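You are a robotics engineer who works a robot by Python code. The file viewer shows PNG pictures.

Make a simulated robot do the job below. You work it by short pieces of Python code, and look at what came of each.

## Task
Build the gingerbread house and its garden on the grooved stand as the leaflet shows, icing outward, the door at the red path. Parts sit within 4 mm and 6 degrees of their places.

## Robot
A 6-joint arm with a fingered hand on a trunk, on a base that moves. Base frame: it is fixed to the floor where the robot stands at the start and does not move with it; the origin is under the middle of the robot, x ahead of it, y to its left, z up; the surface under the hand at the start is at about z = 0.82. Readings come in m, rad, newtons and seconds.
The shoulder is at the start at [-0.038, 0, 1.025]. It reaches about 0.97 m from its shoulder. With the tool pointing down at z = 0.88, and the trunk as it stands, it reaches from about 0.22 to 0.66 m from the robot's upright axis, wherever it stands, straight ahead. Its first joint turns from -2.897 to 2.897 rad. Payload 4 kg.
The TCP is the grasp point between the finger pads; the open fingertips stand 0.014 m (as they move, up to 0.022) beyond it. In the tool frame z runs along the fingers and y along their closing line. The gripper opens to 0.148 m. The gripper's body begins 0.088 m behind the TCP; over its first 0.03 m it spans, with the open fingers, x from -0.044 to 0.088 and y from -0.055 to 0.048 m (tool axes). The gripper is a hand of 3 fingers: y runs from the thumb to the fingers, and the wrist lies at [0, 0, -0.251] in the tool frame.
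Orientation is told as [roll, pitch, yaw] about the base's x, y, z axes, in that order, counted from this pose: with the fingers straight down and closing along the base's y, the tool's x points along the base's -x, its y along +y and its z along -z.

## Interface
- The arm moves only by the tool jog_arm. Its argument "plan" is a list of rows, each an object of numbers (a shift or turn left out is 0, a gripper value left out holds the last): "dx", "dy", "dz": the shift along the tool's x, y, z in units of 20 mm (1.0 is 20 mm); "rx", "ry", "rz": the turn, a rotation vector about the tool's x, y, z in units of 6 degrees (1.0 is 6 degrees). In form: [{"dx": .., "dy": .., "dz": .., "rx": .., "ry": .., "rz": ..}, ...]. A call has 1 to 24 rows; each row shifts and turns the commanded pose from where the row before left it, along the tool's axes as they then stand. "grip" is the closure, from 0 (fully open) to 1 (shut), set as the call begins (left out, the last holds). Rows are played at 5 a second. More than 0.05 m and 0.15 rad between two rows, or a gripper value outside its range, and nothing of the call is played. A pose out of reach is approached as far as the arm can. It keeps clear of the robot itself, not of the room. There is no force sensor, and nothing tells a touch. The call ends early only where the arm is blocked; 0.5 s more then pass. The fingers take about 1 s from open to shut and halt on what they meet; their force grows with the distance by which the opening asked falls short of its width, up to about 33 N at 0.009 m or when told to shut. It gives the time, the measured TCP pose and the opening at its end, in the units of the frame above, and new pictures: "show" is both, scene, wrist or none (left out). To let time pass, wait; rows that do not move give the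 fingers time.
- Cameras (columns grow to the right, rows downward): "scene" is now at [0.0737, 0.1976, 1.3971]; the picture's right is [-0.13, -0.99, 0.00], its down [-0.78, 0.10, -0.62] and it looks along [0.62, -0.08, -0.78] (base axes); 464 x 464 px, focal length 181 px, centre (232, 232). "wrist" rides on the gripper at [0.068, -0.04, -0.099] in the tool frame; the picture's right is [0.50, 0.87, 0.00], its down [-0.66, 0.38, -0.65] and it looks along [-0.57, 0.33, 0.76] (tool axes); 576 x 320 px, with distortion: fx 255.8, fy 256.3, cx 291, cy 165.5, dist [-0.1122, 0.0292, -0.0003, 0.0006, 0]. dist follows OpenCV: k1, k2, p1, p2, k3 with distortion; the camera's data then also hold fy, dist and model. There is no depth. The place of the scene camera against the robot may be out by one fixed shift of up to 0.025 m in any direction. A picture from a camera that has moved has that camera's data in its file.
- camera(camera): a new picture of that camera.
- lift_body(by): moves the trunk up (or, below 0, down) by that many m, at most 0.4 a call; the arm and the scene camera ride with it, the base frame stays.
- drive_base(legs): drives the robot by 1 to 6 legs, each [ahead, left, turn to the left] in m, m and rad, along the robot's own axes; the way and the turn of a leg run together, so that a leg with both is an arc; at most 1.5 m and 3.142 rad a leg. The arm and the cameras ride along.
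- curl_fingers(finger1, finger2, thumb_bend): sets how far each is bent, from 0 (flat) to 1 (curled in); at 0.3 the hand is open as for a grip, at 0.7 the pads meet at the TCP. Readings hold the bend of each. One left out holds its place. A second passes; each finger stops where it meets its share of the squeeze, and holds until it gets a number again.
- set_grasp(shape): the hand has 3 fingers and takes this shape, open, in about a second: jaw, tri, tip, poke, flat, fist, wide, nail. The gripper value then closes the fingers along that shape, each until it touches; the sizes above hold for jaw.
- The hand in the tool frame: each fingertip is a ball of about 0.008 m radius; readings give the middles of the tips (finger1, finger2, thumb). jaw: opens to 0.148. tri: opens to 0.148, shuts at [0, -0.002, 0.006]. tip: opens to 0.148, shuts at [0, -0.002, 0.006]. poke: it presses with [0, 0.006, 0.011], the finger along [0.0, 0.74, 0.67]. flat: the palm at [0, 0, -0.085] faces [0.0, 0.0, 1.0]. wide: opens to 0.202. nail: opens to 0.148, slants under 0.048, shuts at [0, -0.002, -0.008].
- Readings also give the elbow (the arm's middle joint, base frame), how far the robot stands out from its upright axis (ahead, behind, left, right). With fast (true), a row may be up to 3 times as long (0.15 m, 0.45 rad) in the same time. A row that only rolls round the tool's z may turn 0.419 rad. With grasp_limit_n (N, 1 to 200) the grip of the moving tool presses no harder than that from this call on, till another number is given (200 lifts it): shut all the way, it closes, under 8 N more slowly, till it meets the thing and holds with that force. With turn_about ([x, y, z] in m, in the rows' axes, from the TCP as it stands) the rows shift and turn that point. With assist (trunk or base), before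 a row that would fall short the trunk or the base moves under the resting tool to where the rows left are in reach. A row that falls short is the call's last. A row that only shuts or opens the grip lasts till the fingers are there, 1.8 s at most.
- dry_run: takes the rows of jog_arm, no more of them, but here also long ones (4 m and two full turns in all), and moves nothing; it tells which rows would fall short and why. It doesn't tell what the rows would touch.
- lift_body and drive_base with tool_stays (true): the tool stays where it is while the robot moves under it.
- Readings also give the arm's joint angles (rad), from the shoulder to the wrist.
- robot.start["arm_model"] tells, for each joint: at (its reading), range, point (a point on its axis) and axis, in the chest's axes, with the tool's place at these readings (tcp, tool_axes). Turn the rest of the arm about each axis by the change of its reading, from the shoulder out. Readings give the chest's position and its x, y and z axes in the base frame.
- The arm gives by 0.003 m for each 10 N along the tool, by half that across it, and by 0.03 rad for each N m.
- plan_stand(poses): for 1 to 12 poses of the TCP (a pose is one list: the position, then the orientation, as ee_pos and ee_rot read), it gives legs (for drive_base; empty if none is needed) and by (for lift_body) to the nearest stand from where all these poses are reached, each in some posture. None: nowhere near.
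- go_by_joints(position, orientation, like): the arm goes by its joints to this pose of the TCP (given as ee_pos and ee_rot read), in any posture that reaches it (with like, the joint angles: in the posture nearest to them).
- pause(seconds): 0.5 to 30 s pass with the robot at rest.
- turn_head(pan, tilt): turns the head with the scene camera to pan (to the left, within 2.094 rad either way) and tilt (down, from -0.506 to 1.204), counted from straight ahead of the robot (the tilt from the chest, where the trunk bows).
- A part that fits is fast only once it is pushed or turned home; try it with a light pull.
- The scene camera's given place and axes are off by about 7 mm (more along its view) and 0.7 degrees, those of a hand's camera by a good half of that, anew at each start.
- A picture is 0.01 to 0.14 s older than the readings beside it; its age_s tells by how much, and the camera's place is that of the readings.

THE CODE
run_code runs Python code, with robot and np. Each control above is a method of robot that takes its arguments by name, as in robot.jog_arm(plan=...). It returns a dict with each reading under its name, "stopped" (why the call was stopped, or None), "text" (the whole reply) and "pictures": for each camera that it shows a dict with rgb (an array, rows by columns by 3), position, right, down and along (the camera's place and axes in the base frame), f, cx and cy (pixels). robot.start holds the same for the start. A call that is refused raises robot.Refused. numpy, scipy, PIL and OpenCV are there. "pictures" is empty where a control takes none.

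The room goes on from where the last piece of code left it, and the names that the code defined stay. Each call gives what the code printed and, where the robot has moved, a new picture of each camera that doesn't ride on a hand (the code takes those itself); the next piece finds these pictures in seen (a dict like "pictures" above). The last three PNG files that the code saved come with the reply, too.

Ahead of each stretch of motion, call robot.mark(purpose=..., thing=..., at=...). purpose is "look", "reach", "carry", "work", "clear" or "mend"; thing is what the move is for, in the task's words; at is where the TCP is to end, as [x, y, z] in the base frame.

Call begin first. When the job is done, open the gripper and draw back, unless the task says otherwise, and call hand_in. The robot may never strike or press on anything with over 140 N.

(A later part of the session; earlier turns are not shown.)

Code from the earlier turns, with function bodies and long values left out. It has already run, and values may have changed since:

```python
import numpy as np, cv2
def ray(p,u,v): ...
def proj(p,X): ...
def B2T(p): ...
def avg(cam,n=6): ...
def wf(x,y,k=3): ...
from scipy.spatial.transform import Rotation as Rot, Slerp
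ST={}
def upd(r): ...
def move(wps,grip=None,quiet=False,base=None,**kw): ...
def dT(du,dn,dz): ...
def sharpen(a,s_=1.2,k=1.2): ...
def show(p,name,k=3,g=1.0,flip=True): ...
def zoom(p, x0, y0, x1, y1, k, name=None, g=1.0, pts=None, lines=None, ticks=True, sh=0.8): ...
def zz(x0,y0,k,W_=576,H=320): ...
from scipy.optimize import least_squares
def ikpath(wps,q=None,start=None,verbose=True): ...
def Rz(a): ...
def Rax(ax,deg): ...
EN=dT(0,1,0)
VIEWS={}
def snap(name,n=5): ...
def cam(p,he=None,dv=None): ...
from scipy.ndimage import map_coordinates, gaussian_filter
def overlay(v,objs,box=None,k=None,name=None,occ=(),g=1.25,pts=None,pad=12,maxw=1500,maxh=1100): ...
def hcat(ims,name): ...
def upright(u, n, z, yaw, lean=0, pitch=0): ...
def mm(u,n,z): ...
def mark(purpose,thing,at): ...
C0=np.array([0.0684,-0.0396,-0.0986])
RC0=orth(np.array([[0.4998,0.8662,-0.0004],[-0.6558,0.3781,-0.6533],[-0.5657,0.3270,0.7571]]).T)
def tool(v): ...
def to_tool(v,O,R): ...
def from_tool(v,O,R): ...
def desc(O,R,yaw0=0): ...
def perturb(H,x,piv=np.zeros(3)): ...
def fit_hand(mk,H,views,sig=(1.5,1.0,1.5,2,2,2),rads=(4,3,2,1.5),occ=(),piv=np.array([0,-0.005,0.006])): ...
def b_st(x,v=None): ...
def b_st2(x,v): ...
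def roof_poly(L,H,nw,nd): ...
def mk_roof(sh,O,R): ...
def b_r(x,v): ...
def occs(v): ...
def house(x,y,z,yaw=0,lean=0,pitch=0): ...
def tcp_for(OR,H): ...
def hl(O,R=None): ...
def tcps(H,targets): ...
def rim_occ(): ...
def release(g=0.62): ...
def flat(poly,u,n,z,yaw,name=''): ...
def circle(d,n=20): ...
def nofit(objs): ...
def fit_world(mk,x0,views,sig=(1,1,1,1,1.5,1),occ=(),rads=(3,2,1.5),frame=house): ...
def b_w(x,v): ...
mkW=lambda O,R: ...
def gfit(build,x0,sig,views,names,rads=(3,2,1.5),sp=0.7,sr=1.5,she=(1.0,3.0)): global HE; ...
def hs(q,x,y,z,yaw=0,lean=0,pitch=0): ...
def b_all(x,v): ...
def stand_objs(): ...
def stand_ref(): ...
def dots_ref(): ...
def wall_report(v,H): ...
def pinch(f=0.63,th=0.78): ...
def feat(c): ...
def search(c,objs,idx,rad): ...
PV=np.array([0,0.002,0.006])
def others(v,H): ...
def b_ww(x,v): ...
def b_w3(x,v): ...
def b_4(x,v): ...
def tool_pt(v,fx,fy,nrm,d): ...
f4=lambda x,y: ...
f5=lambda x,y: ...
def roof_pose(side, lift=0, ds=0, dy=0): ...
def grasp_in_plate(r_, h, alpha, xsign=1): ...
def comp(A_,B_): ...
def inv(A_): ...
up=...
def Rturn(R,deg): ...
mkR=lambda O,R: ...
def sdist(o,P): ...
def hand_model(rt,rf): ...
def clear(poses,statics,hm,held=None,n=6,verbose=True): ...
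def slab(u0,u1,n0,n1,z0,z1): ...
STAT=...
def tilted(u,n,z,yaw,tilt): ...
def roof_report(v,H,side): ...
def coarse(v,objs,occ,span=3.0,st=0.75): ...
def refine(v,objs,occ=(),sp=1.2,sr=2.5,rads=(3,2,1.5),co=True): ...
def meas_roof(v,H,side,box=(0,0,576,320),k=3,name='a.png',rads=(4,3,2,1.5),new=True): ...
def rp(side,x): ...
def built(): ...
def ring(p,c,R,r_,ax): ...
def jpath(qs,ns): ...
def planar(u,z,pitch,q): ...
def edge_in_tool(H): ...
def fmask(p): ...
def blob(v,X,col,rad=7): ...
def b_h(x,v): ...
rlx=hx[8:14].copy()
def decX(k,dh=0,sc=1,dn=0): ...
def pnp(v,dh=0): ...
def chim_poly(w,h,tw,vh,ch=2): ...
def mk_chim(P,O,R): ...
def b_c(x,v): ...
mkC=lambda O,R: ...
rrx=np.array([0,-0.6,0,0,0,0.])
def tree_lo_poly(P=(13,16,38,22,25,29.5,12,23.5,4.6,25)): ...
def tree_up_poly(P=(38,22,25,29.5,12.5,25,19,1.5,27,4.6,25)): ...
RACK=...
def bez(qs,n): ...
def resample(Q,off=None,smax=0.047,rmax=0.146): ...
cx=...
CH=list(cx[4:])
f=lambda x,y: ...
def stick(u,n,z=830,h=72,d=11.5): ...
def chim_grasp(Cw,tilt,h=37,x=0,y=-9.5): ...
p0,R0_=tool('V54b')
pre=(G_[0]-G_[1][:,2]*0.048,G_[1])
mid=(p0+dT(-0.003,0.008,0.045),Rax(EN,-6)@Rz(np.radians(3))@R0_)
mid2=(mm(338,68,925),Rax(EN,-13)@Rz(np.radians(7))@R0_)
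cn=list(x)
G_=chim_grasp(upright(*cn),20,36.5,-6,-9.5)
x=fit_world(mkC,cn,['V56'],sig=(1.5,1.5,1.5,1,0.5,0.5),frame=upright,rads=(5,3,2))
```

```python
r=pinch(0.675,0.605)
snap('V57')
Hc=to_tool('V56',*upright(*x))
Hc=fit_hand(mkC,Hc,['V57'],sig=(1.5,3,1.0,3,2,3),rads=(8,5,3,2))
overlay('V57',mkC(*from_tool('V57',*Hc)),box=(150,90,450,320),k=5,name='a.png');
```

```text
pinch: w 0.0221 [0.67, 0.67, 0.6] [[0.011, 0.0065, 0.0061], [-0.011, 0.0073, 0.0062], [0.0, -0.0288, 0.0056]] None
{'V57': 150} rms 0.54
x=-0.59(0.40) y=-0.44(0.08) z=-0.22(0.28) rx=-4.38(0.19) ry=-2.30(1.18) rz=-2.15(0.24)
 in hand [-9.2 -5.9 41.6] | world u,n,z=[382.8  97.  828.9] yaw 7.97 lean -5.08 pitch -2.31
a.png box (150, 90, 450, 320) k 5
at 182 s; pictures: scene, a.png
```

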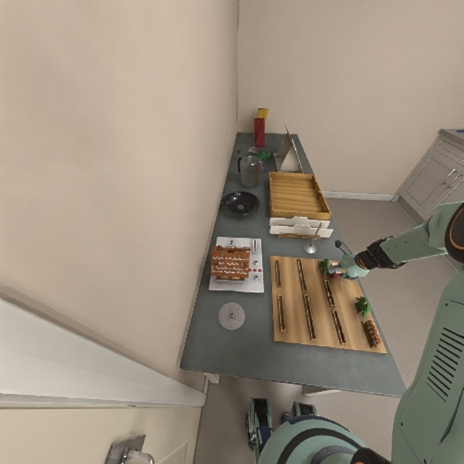

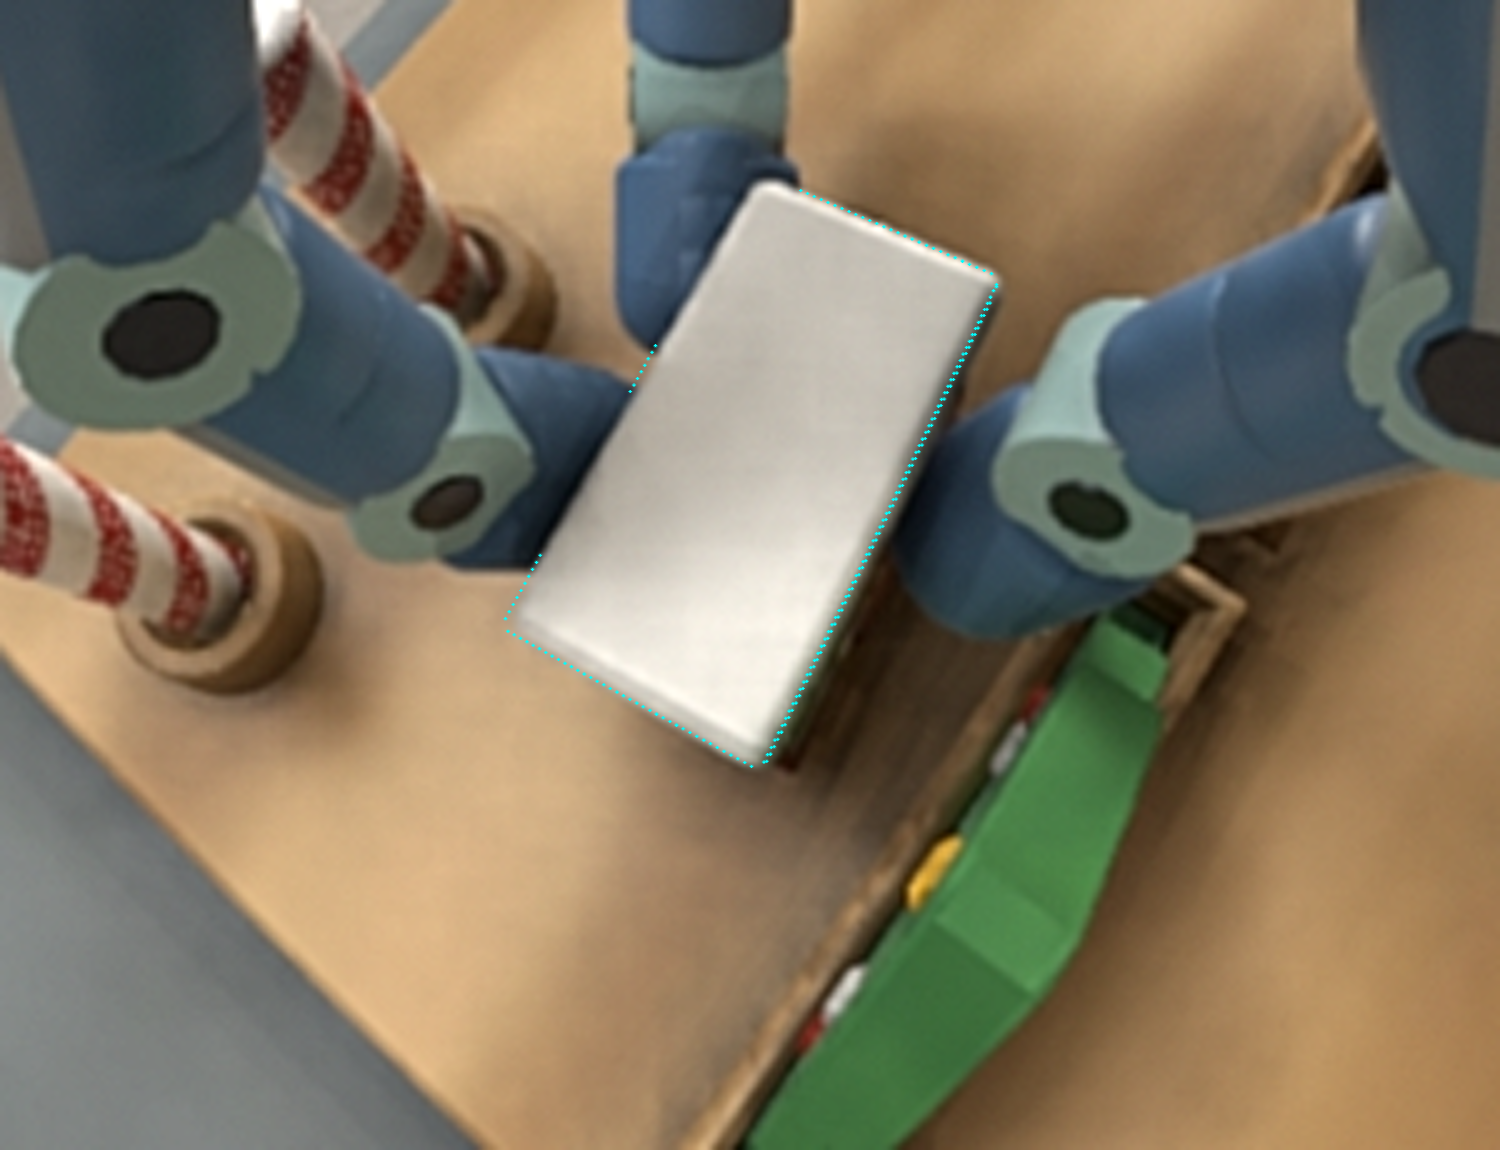

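```python
r=upd(robot.curl_fingers(thumb_bend=0.70)); print(r['gripper_width'],r['bend'],r['fingertips'])
snap('V58')
Hc0=to_tool('V56',*upright(*x))
Hc=fit_hand(mkC,Hc0,['V58'],sig=(1.0,2,1.0,2,1,2),rads=(4,3,2))
overlay('V58',mkC(*from_tool('V58',*Hc)),box=(220,100,400,270),k=7,name='a.png',g=1.3);
```

```text
0.0218 [0.64, 0.63, 0.65] [[0.0161, 0.0093, 0.0068], [-0.0201, 0.0066, 0.0084], [0.0006, -0.0238, 0.0083]]
{'V58': 152} rms 0.46
x=1.75(0.30) y=-0.43(0.15) z=0.13(0.46) rx=-0.37(0.29) ry=-0.07(0.38) rz=-1.67(0.57)
 in hand [-5.5 -8.5 42.1] | world u,n,z=[386.2 100.2 829.8] yaw 8.98 lean -1.10 pitch -0.11
a.png box (220, 100, 400, 270) k 7
at 184 s; pictures: scene, a.png
```

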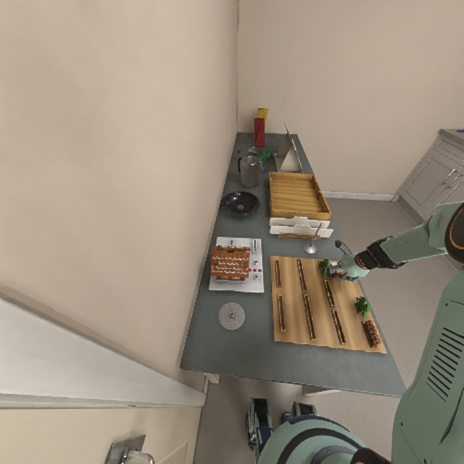

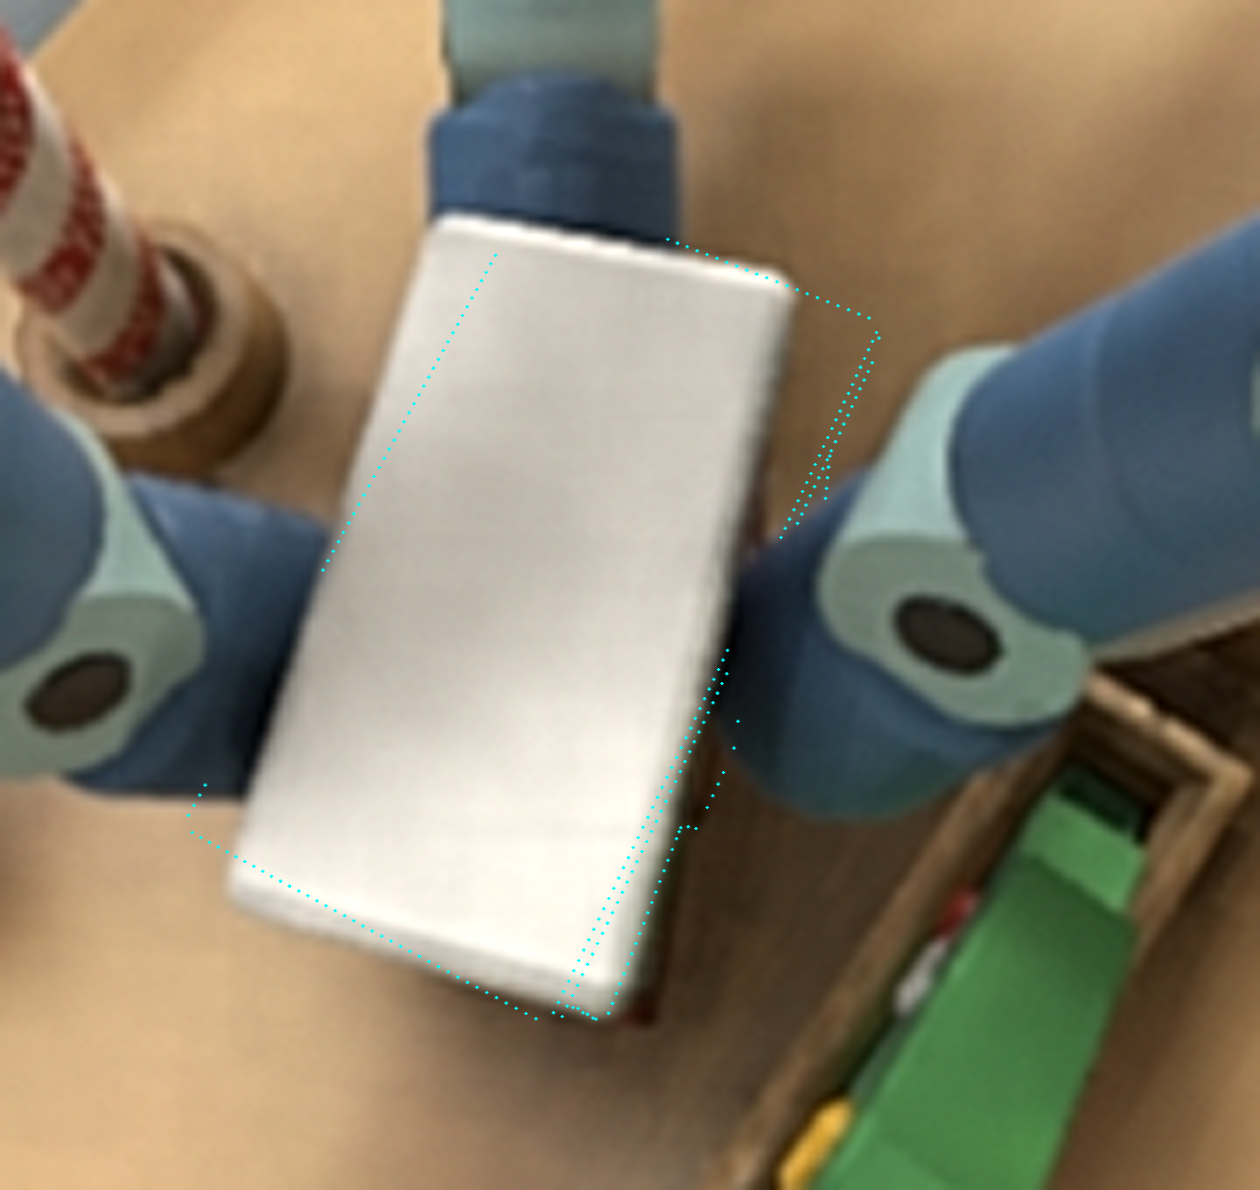

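```python
f=zz(220,100,7)
w_,h_,t_,_,_,cw,ct,chh=CH
# chimney frame: x along +u (tool +x), y up, z toward -n (finger side)
obsC=[((-cw/2,h_+chh,ct/2),(432,212)),((-cw/2,h_+chh,-ct/2),(797,279)),((cw/2,h_+chh,-ct/2),(612,998)),((cw/2,h_+chh,ct/2),(226,888)),((w_/2,0,-t_/2),(652,1024))]
c=cam(VIEWS['V58'])
def res(x):
    O,R=from_tool('V58',*perturb(Hc0,x,PV))
    return np.r_[np.concatenate([proj(c,(O+R@np.array(p)/1000)[None])[0]-f(*q) for p,q in obsC])/0.6,x/np.array([3,3,2,5,3,15])]
s_=least_squares(res,np.zeros(6)); print(s_.x.round(1),s_.fun.round(1))
Hc=perturb(Hc0,s_.x,PV)
Hc=fit_hand(mkC,Hc,['V58'],sig=(1.0,1,1.0,1.5,1.5,2),rads=(2,1.5))
for tp in ST['fingertips']: print((Hc[1].T@(np.array(tp)-Hc[0])*1000).round(1))
overlay('V58',mkC(*from_tool('V58',*Hc)),box=(220,100,400,270),k=7,name='a.png',g=1.3);
```

```text
[  3.4   2.    3.7   4.6   0.6 -12.3] [-1.4 -0.2  1.   0.6 -0.9 -0.6  1.2  0.2  0.   0.3  1.1  0.7  1.8  0.9
  0.2 -0.8]
{'V58': 220} rms 0.43
x=1.28(0.13) y=-0.50(0.09) z=-1.29(0.26) rx=0.01(0.22) ry=-0.18(0.19) rz=-0.45(0.21)
 in hand [-4.6 -8.2 43.5] | world u,n,z=[387.5 100.  828.8] yaw 21.08 lean -0.19 pitch 0.36
[ 3.  41.5 18.8]
[-29.1  27.8   8.6]
[ -3.3  35.  -16.6]
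a.png box (220, 100, 400, 270) k 7
at 184 s; pictures: a.png
```

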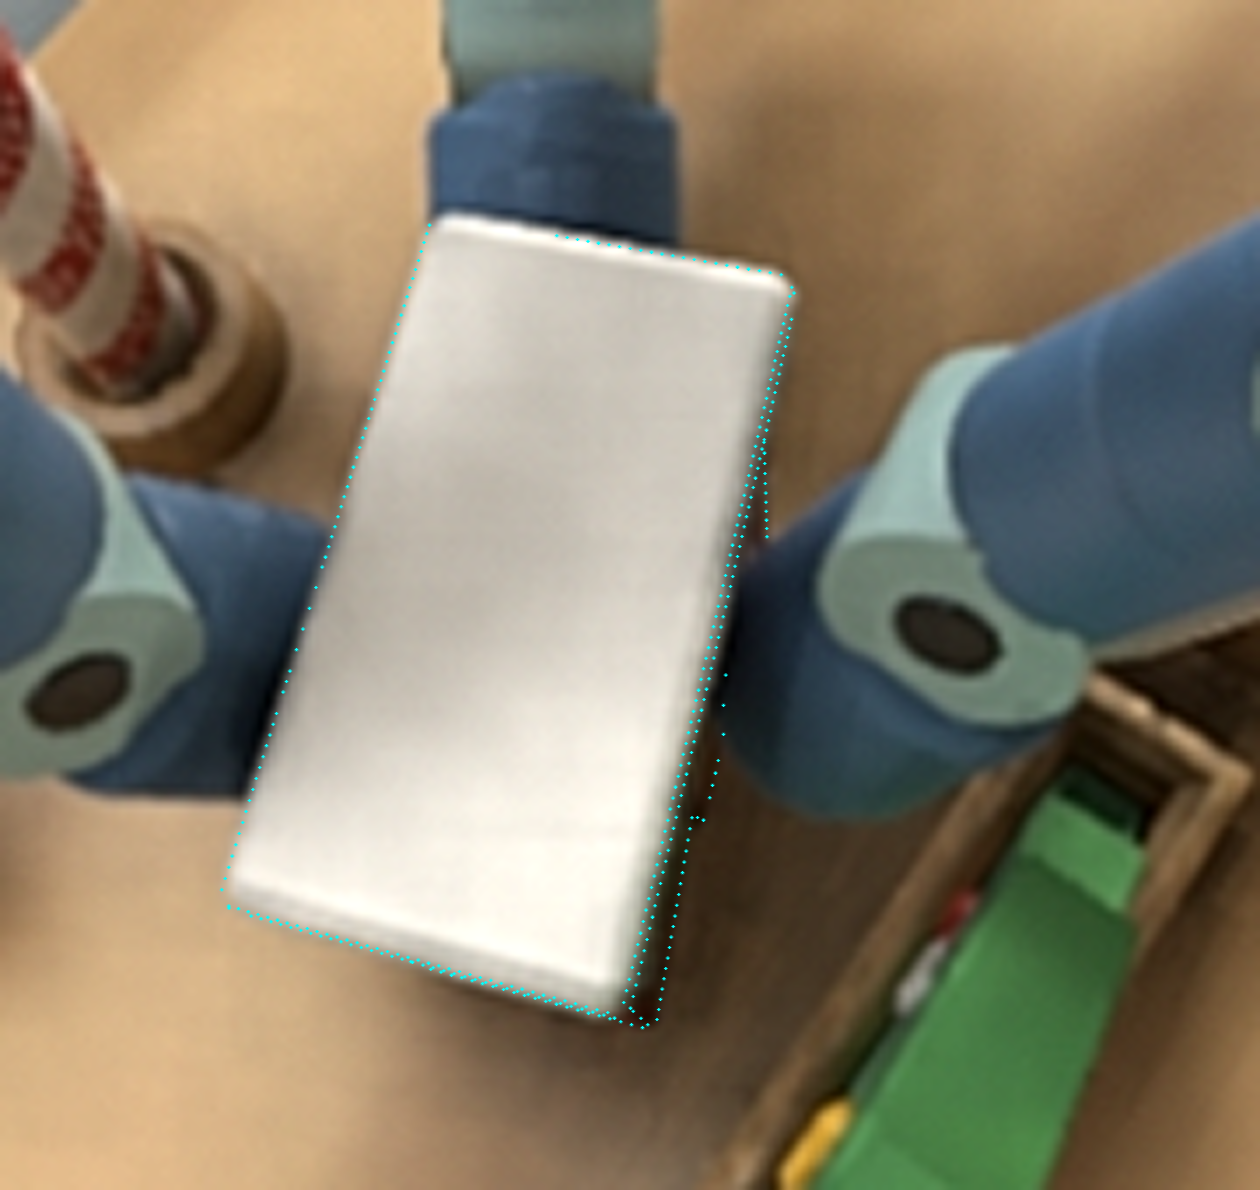

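```python
C0w=from_tool('V58',*Hc)
tg=[(up(C0w,0.02),0.01),(up(C0w,0.07),0.025),(upright(383,190,960,15),0.045),(upright(375,360,1005,7),0.045),(house(-12,-32,1000),0.035)]
W=tcps(Hc,tg)
clear([tool('V58')]+[w[:2] for w in W],{**STAT,**RACK},hand_model(24,21),held=(mkC,Hc),n=8)
ikpath(W)
# what the camera will see there
pT,RT=W[-1][:2]; v=dict(VIEWS['V58']); Rc=RT@RC0; v.update(position=pT+RT@C0,right=Rc[:,0],down=Rc[:,1],along=Rc[:,2]); v.pop('dv',None)
print((np.array([575,319])-proj(cam(v),np.array([house(a,b,968)[0] for a in(-10,10) for b in (-12,12)]))).round(0))
```

```text
0 {'hand': (np.float64(9.2), 'thumb', 'tu'), 'held': (np.float64(-2.4), '', 'table')}
1 {'hand': (np.float64(13.2), 'thumb', 'tu'), 'held': (np.float64(12.4), '', 'sock')}
2 {'hand': (np.float64(34.9), 'thumb', 'tu'), 'held': (np.float64(2.7), '', 'tu')}
3 {'hand': (np.float64(91.6), 'f2', 'tu'), 'held': (np.float64(68.3), '', 'tu')}
4 {'hand': (np.float64(58.9), 'thumb', 'rl'), 'held': (np.float64(29.3), '', 'rl')}
[0.378 0.09  0.891] q [0.41 0.57 1.85 0.67 0.38 0.43] err 0.0000 margin 0.72
[0.378 0.09  0.941] q [0.41 0.47 1.84 0.54 0.47 0.57] err 0.0000 margin 0.73
[0.373 0.181 1.002] q [0.22 0.29 1.92 0.25 0.48 1.12] err 0.0000 margin 0.64
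[0.364 0.353 1.047] q [-0.21  0.19  1.91 -0.23  0.58  2.05] err 0.0000 margin 0.61
[0.349 0.496 1.042] q [-0.54  0.31  1.78 -0.44  0.73  2.6 ] err 0.0000 margin 0.41
[[335. 225.]
 [369. 233.]
 [329. 253.]
 [364. 262.]]
at 184 s; pictures: none, as the robot has not moved
```

```python
tg=[(up(C0w,0.02),0.01),(up(C0w,0.095),0.028),(upright(383,190,975,15),0.04),(upright(375,360,1005,7),0.045),(house(-12,-36,1000),0.035)]
W=tcps(Hc,tg)
clear([tool('V58')]+[w[:2] for w in W],{**STAT,**RACK},hand_model(24,21),held=(mkC,Hc),n=8)
mark('carry','chimney',tcp_for(house(0.35,0,955),Hc)[0])
move(W,base=tool('V58')); print(ST['fingertips'],ST['joint angles'])
snap('V59'); show(VIEWS['V59'],'a.png',3,1.1)
```

```text
0 {'hand': (np.float64(9.2), 'thumb', 'tu'), 'held': (np.float64(-2.4), '', 'table')}
1 {'hand': (np.float64(13.2), 'thumb', 'tu'), 'held': (np.float64(12.4), '', 'sock')}
2 {'hand': (np.float64(54.5), 'thumb', 'tu'), 'held': (np.float64(22.8), '', 'tu')}
3 {'hand': (np.float64(102.0), 'thumb', 'rl'), 'held': (np.float64(80.5), '', 'tu')}
4 {'hand': (np.float64(58.9), 'thumb', 'rl'), 'held': (np.float64(29.3), '', 'rl')}
rows 16 t 187.5 stopped None T [0.3489 0.4919 1.0435] err mm [0.1 0.2 1. ] rot [0.0, 0.343, 2.648] w 0.0198
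[[0.0176, 0.009, 0.0093], [-0.0154, 0.0069, 0.0078], [0.0002, -0.0218, 0.0122]] [-0.531, 0.304, 0.0, 1.778, -0.443, 0.73, 2.59]
at 187 s; pictures: scene, a.png
```

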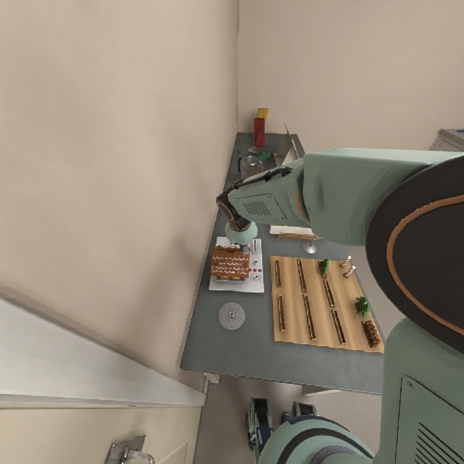

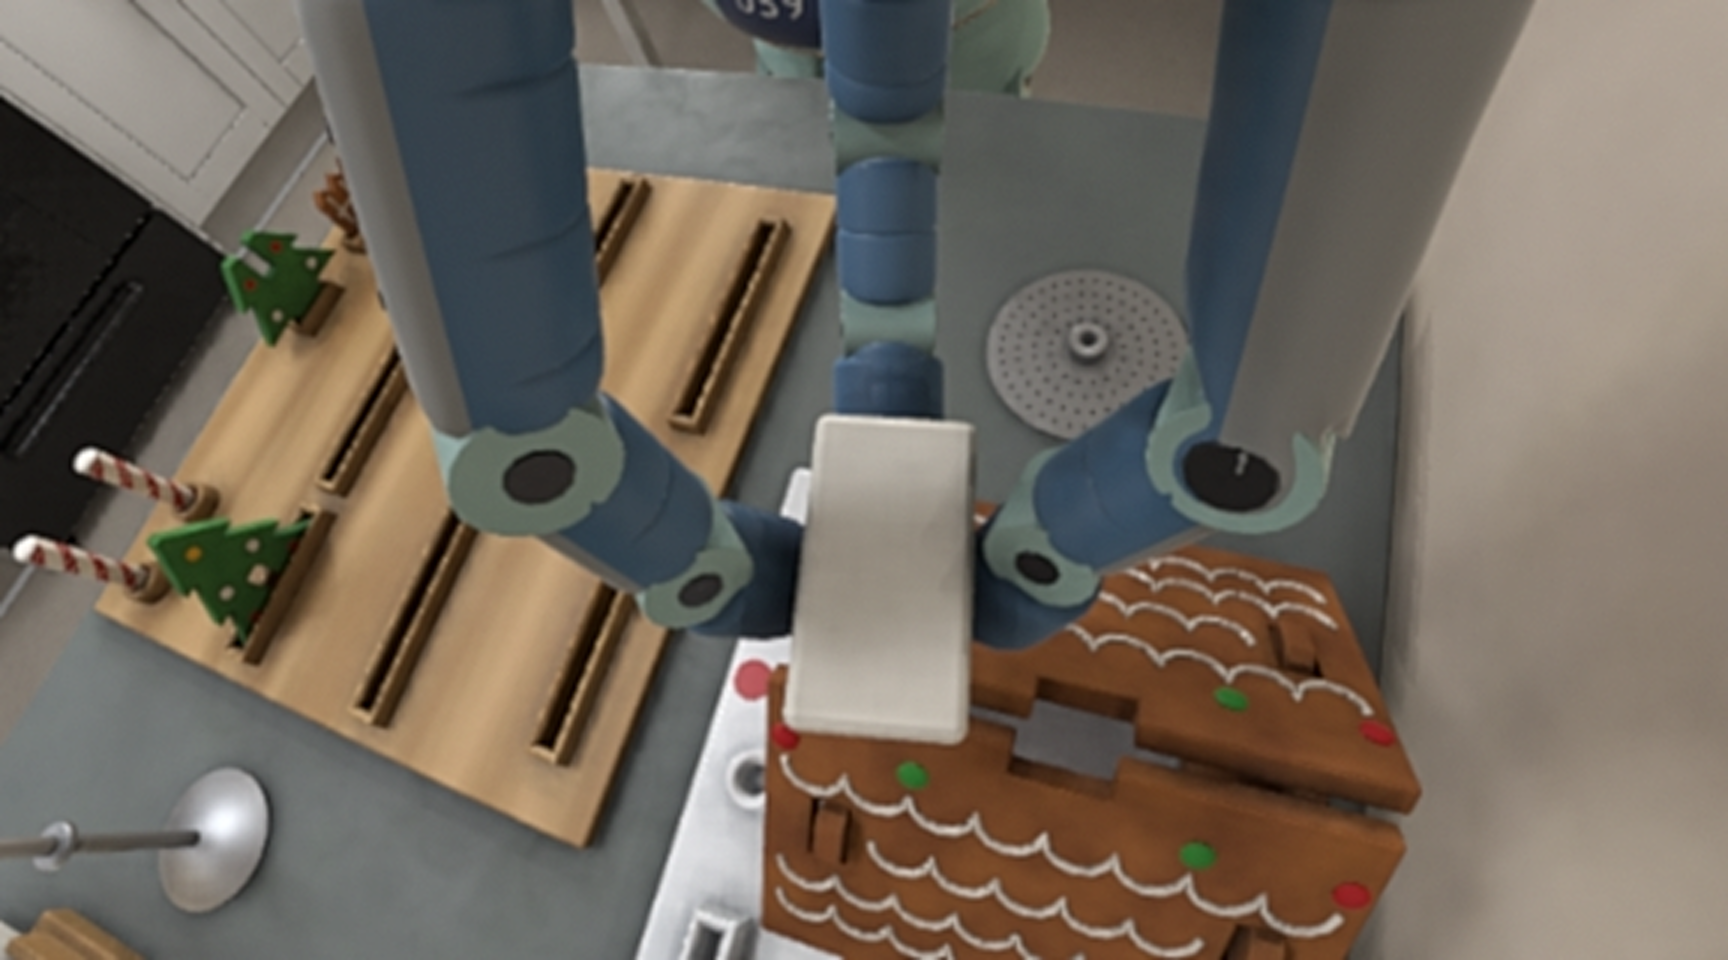

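```python
snap('V59b'); d=np.abs(VIEWS['V59b']['rgb'].astype(float)-VIEWS['V59']['rgb']).mean(2); print(d[60:190,240:330].mean(),d[60:190,240:330].max())
obsC=[((-cw/2,h_+chh,ct/2),(818,415)),((-cw/2,h_+chh,-ct/2),(974,423)),((cw/2,h_+chh,-ct/2),(967,732)),((cw/2,h_+chh,ct/2),(783,712))]
c=cam(VIEWS['V59']); Hc58=Hc
def res(x):
    O,R=from_tool('V59',*perturb(Hc58,x,PV))
    return np.r_[np.concatenate([proj(c,(O+R@np.array(p)/1000)[None])[0]-wf(*q) for p,q in obsC])/0.6,x/np.array([4,3,3,5,5,15])]
s_=least_squares(res,np.zeros(6)); print(s_.x.round(1),s_.fun.round(1))
Hc=perturb(Hc58,s_.x,PV)
Hc=fit_hand(mkC,Hc,['V59'],sig=(2.0,2,2.0,4,4,3),rads=(2,1.5))
for tp in ST['fingertips']: print((Hc[1].T@(np.array(tp)-Hc[0])*1000).round(1))
a=overlay('V59',mkC(*from_tool('V59',*Hc)),box=(240,120,350,260),k=8,g=1.1); b=zoom(c,240,120,350,260,8,None,1.4); hcat([a,b],'a.png')
occC=nofit(mkC(*from_tool('V59',*Hc)))
overlay('V59',mkR(*rp(-1,rlx))+mkR(*rp(1,rrx)),box=(240,150,490,320),k=6,name='b.png',occ=occC);
```

```text
2.5732763532763534 5.666666666666667
[  3.7   2.    3.2  -1.4   6.3 -12.4] [-0.9  0.5  0.1  0.   0.3  1.2  0.4 -1.5  0.9  0.7  1.1 -0.3  1.3 -0.8]
{'V59': 168} rms 0.24
x=1.25(0.19) y=-0.58(0.26) z=-1.91(0.27) rx=-1.36(1.12) ry=-2.42(0.76) rz=-0.08(0.37)
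 in hand [ 0.8 -4.1 45.4] | world u,n,z=[ 365.3  492.1 1000.7] yaw 12.54 lean -7.54 pitch 1.35
[-1.  37.6 18.7]
[-29.2  30.6   2.8]
[ -2.8  33.6 -16.6]
b.png box (240, 150, 490, 320) k 6
at 187 s; pictures: a.png, b.png
```

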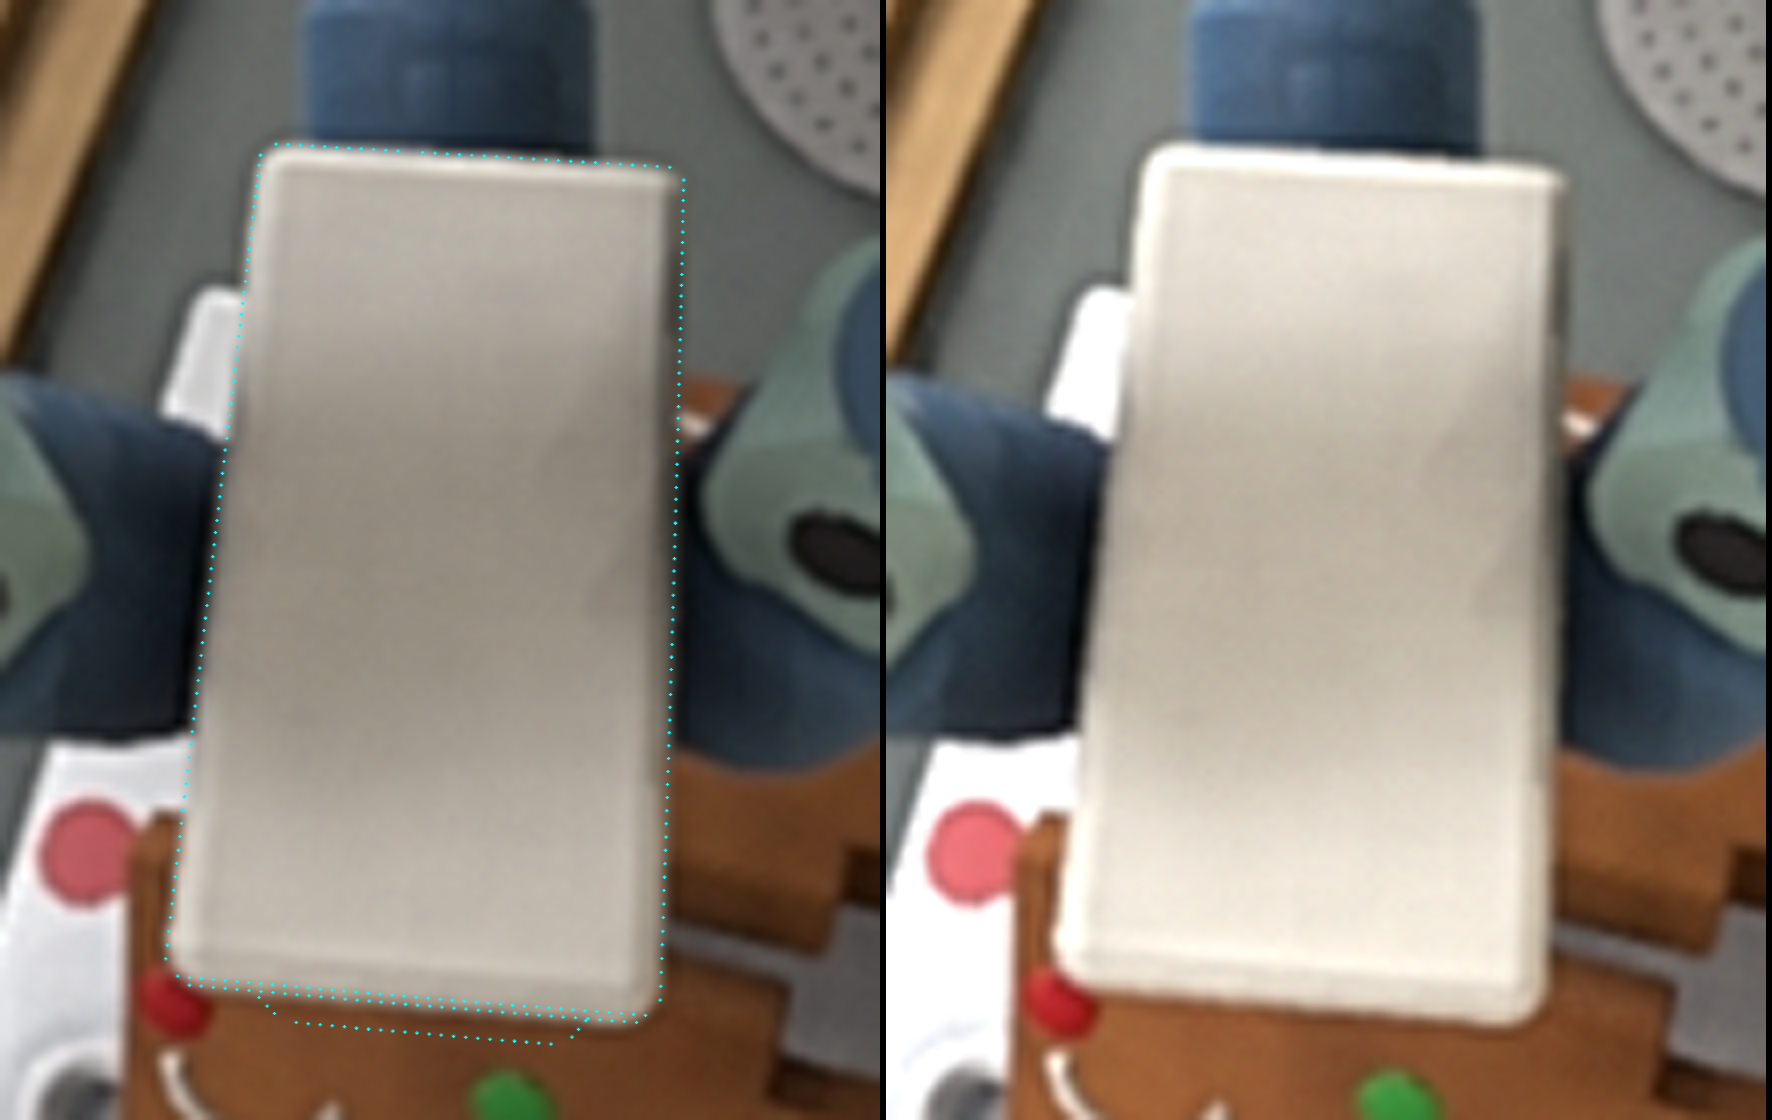

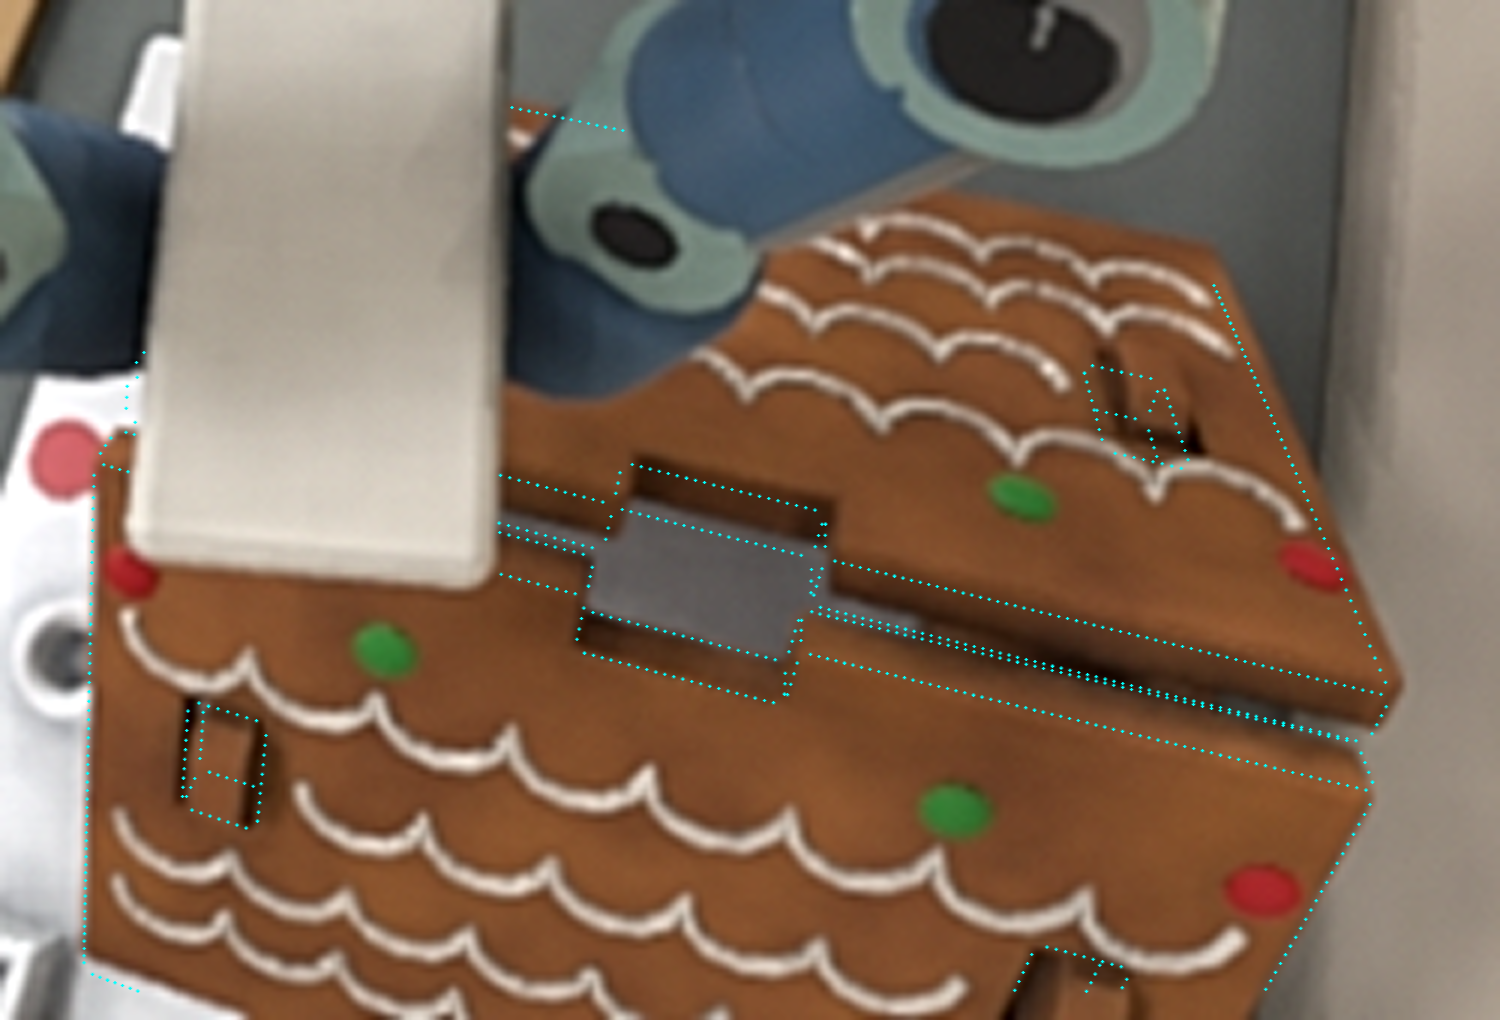

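```python
s=avg('scene',12); S8=s
print(B2T(s['position']))
x0,y0,x1,y1,k=205,215,275,290,14
im=np.clip(sharpen(s['rgb'],1.0,0.8)*1.2,0,255).astype('uint8')[y0:y1,x0:x1]
im=cv2.resize(im,None,fx=k,fy=k,interpolation=cv2.INTER_CUBIC).copy(); im2=im.copy()
for o in mkC(*from_tool('V59',*Hc))+mkR(*rp(-1,rlx)):
    for e in o.edges():
        uv=(proj(s,np.array(e))-[x0,y0]+.5)*k; cv2.line(im2,tuple(uv[0].astype(int)),tuple(uv[1].astype(int)),(0,255,255),1)
hcat([im,im2],'a.png')
```

```text
[-0.06271171  0.49176301  1.5077    ]
at 187 s; pictures: a.png
```

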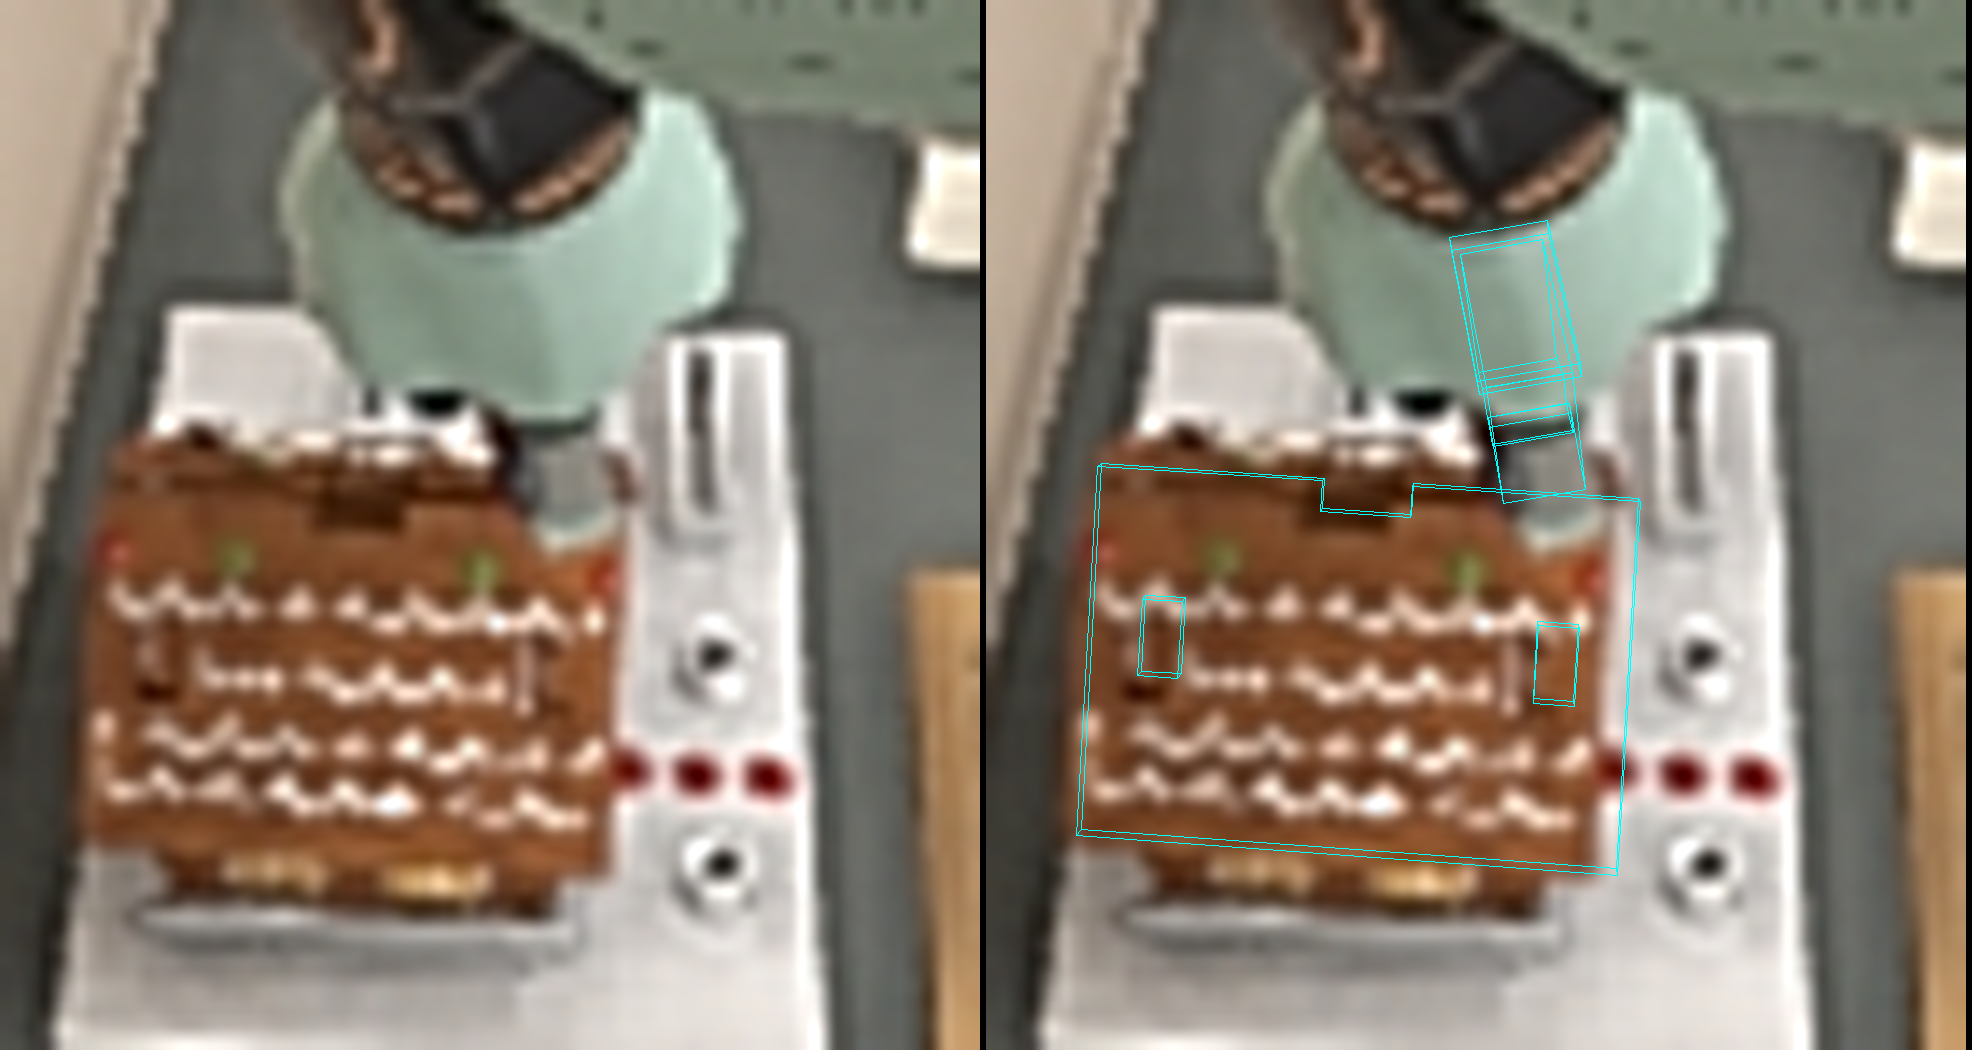

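```python
from scipy.spatial import ConvexHull
def rays(c,uv):
    return np.array([ray(c,a,b)[1]/np.linalg.norm(ray(c,a,b)[1]) for a,b in uv])
def capdist(c,D,O,R,P):
    a,b,h,r_=P; hb=np.array([a/2-r_,h/2-r_,b/2-r_]); cen=O+R[:,1]*(47.65+h/2)/1000
    o=R.T@(c['position']-cen)*1000; d=D@R
    t=-(d@o)
    for it in range(25):
        q=np.clip(o+d*t[:,None],-hb,hb); t=((q-o)*d).sum(1)
    return np.linalg.norm(o+d*t[:,None]-q,axis=1)-r_
def cap_edges(v,O,R,P,rad=2.5):
    c=cam(VIEWS[v]); a,b,h,r_=P; cen=O+R[:,1]*(47.65+h/2)/1000
    sph=np.random.RandomState(0).randn(300,3); sph/=np.linalg.norm(sph,axis=1)[:,None]
    X=np.concatenate([np.array([sx*(a/2-r_),sy*(h/2-r_),sz*(b/2-r_)])+sph*r_ for sx in(-1,1) for sy in(-1,1) for sz in(-1,1)])
    uv=proj(c,cen+X@R.T/1000); hv=uv[ConvexHull(uv).vertices]; m=hv.mean(0); out=[]
    L=c['rgb'].astype('f4')[...,2]*0.6+c['rgb'].astype('f4')[...,1]*0.4
    for A_,B_ in zip(hv,np.roll(hv,-1,0)):
        l=np.linalg.norm(B_-A_)
        if l<12: continue
        tg=(B_-A_)/l; nr=np.array([tg[1],-tg[0]]); nr*=np.sign(nr@(A_-m)); ss=np.arange(-rad-1,rad+1.01,0.1)
        for s_ in np.arange(3,l-3,1.5):
            p=A_+tg*s_; pr=sum(map_coordinates(L,((p+tg*o)[None]+ss[:,None]*nr)[:,::-1].T,order=3) for o in(-.5,.5))/2
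            g=(pr[:-10]-pr[10:]); j=g.argmax()
            if 0<j<len(g)-1 and g[j]>12: out.append((*(p+nr*ss[j+5]),g[j]))
    out=np.array(out); return c,out,rays(c,out[:,:2])
CP=[47.4,24.9,4.9,1.5]
init={'V53':upright(*cx[:4]),'V55':upright(*cn),'V56':upright(384.76,100.04,829.2,7.56),'V58':from_tool('V58',*Hc58),'V59':from_tool('V59',*Hc)}
ED={v:cap_edges(v,*init[v],CP) for v in init}
def pw(P,x): 
    O,R=P; piv=O+R[:,1]*0.05; Rd=R@Rot.from_rotvec(np.radians(x[3:6])).as_matrix()@R.T; return piv+Rd@(O-piv)+R@np.array(x[:3])/1000,Rd@R
vs=['V53','V55','V56']
def res(y):
    out=[(y[:4]-CP)/np.array([1,1,0.5,0.7])]
    for i,v in enumerate(vs):
        x=y[4+6*i:10+6*i]; c,e,D=ED[v]; out+= [capdist(c,D,*pw(init[v],x),y[:4])/0.25,x/np.array([2,0.7,2,0.3,3,0.3])]
    return np.concatenate(out)
s_=least_squares(res,np.r_[CP,np.zeros(18)],loss='soft_l1'); CP2=s_.x[:4]; print(CP2.round(2),s_.x[4:].reshape(-1,6).round(2),np.sqrt(np.mean(s_.fun**2)))
FITS={}
for v in init:
    c,e,D=ED[v]
    s_=least_squares(lambda x:np.r_[capdist(c,D,*pw(init[v],x),CP2)/0.2,x/np.array([5,5,5,15,5,15])],np.zeros(6),loss='soft_l1')
    sd=np.sqrt(np.diag(np.linalg.inv(s_.jac.T@s_.jac))); FITS[v]=pw(init[v],s_.x)
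    print(v,len(e),desc(*FITS[v]),'rms',np.sqrt(np.mean(s_.fun**2)).round(2),sd.round(2))
H_=to_tool('V59',*FITS['V59'])
for tp in VIEWS['V59']['tips']: print((H_[1].T@(np.array(tp)-H_[0])*1000).round(1))
print('camera in chimney frame',(FITS['V59'][1].T@(cam(VIEWS['V59'])['position']-FITS['V59'][0])*1000).round(1))
```

```text
[47.58 25.8   4.93  0.  ] [[-0.27  0.08  0.23 -0.   -1.08 -0.  ]
 [ 0.01  0.   -0.06 -0.   -0.05 -0.  ]
 [ 0.09  0.02 -0.14  0.    0.1  -0.  ]] 0.11515856823093382
V53 114 u,n,z=[320.7  41.  829.6] yaw -1.53 lean -1.68 pitch 0.06 rms 0.02 [ 1.42  3.81  0.66 10.85  2.74  6.67]
V55 134 u,n,z=[385.7 100.3 828.8] yaw 8.16 lean -0.02 pitch -0.02 rms 0.0 [ 0.53  2.95  1.3  14.28  4.13 12.91]
V56 159 u,n,z=[384.7 100.1 829.2] yaw 7.56 lean -0.01 pitch -0.13 rms 0.0 [ 0.27  3.81  1.18 13.84  4.63 11.08]
V58 180 u,n,z=[386.8  99.5 829.2] yaw 20.96 lean -0.48 pitch -0.86 rms 0.01 [ 0.31  3.49  5.   14.83  4.83 11.42]
V59 166 u,n,z=[ 364.9  495.  1002.5] yaw 12.27 lean -4.09 pitch 1.31 rms 0.04 [ 4.97  3.06  0.36 10.17  1.54 14.94]
[-1.3 36.6 19.2]
[-29.6  28.6   3.9]
[ -3.2  30.5 -15.7]
camera in chimney frame [ 32.  157.   -9.3]
at 187 s; pictures: none, as the robot has not moved
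```

```python
def cap_lines(v,O,R,P,rad=2.5):
    c,e,D=cap_edges(v,O,R,P,rad); a,b,h,r_=P; cen=O+R[:,1]*(47.65+h/2)/1000
    # nearest model side -> 3D direction of that side
    o=R.T@(c['position']-cen)*1000; d=D@R; t=-o[1]/d[:,1]; q=o+d*t[:,None]
    longs=(np.abs(np.abs(q[:,2])-b/2)<np.abs(np.abs(q[:,0])-a/2))
    side=np.where(longs,np.sign(q[:,2])*2,np.sign(q[:,0])).astype(int)
    keep=np.where(longs,np.abs(q[:,0])<a/2-3,np.abs(q[:,2])<b/2-2.5)
    return c,e[keep],D[keep],side[keep]
def capres(c,D,side,O,R,P):
    a,b,h,r_=P; hb=np.array([a/2-r_,h/2-r_,b/2-r_]); cen=O+R[:,1]*(47.65+h/2)/1000
    o=R.T@(c['position']-cen)*1000; d=D@R
    tg=np.where((np.abs(side)==2)[:,None],[1.,0,0],[0,0,1.]); outw=np.where((np.abs(side)==2)[:,None],[0,0,1.],[1.,0,0])*np.sign(side)[:,None]
    m=np.cross(d,tg); m/=np.linalg.norm(m,axis=1)[:,None]; m*=np.sign((m*outw).sum(1))[:,None]
    return np.abs(m)@hb+r_-m@o
ED={v:cap_lines(v,*init[v],CP) for v in init}
def res(y):
    out=[(y[:4]-CP)/np.array([1,1,0.5,0.7])]
    for i,v in enumerate(vs):
        x=y[4+6*i:10+6*i]; c,e,D,sd_=ED[v]; out+= [capres(c,D,sd_,*pw(init[v],x),y[:4])/0.25,x/np.array([2,0.7,2,0.3,3,0.3])]
    return np.concatenate(out)
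s_=least_squares(res,np.r_[CP,np.zeros(18)],loss='soft_l1'); CP2=s_.x[:4]; print(CP2.round(2),s_.x[4:].reshape(-1,6).round(2),np.sqrt(np.mean(s_.fun**2)))
import matplotlib
for v in init:
    c,e,D,sd_=ED[v]
    s_=least_squares(lambda x:np.r_[capres(c,D,sd_,*pw(init[v],x),CP2)/0.1,x/np.array([5,5,5,15,5,15])],np.zeros(6),loss='soft_l1')
    sd=np.sqrt(np.diag(np.linalg.inv(s_.jac.T@s_.jac))); FITS[v]=pw(init[v],s_.x)
    print(v,[(k,int((sd_==k).sum())) for k in(-2,-1,1,2)],desc(*FITS[v]),'rms',np.sqrt(np.mean(s_.fun**2)).round(2),sd.round(2))
H_=to_tool('V59',*FITS['V59'])
for tp in VIEWS['V59']['tips']: print((H_[1].T@(np.array(tp)-H_[0])*1000).round(1))
print('camera in chimney frame',(FITS['V59'][1].T@(cam(VIEWS['V59'])['position']-FITS['V59'][0])*1000).round(1))
c,e,D,sd_=ED['V59']; rr=capres(c,D,sd_,*FITS['V59'],CP2)
for k in(-2,-1,1,2): print(k,rr[sd_==k].round(2)[::2])
```

```text
[47.99 25.1   5.02  2.35] [[ 0.38  1.74 -0.01  0.05  0.23 -0.22]
 [-0.15  0.05  0.2  -0.23  0.16  0.02]
 [-0.22 -0.02  0.45  0.85  0.71 -0.73]] 1.0944799148358924
Traceback (most recent call last):
  File "code115", line 23, in <module>
    import matplotlib
ModuleNotFoundError: No module named 'matplotlib'
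at 187 s; pictures: none, as the robot has not moved
```

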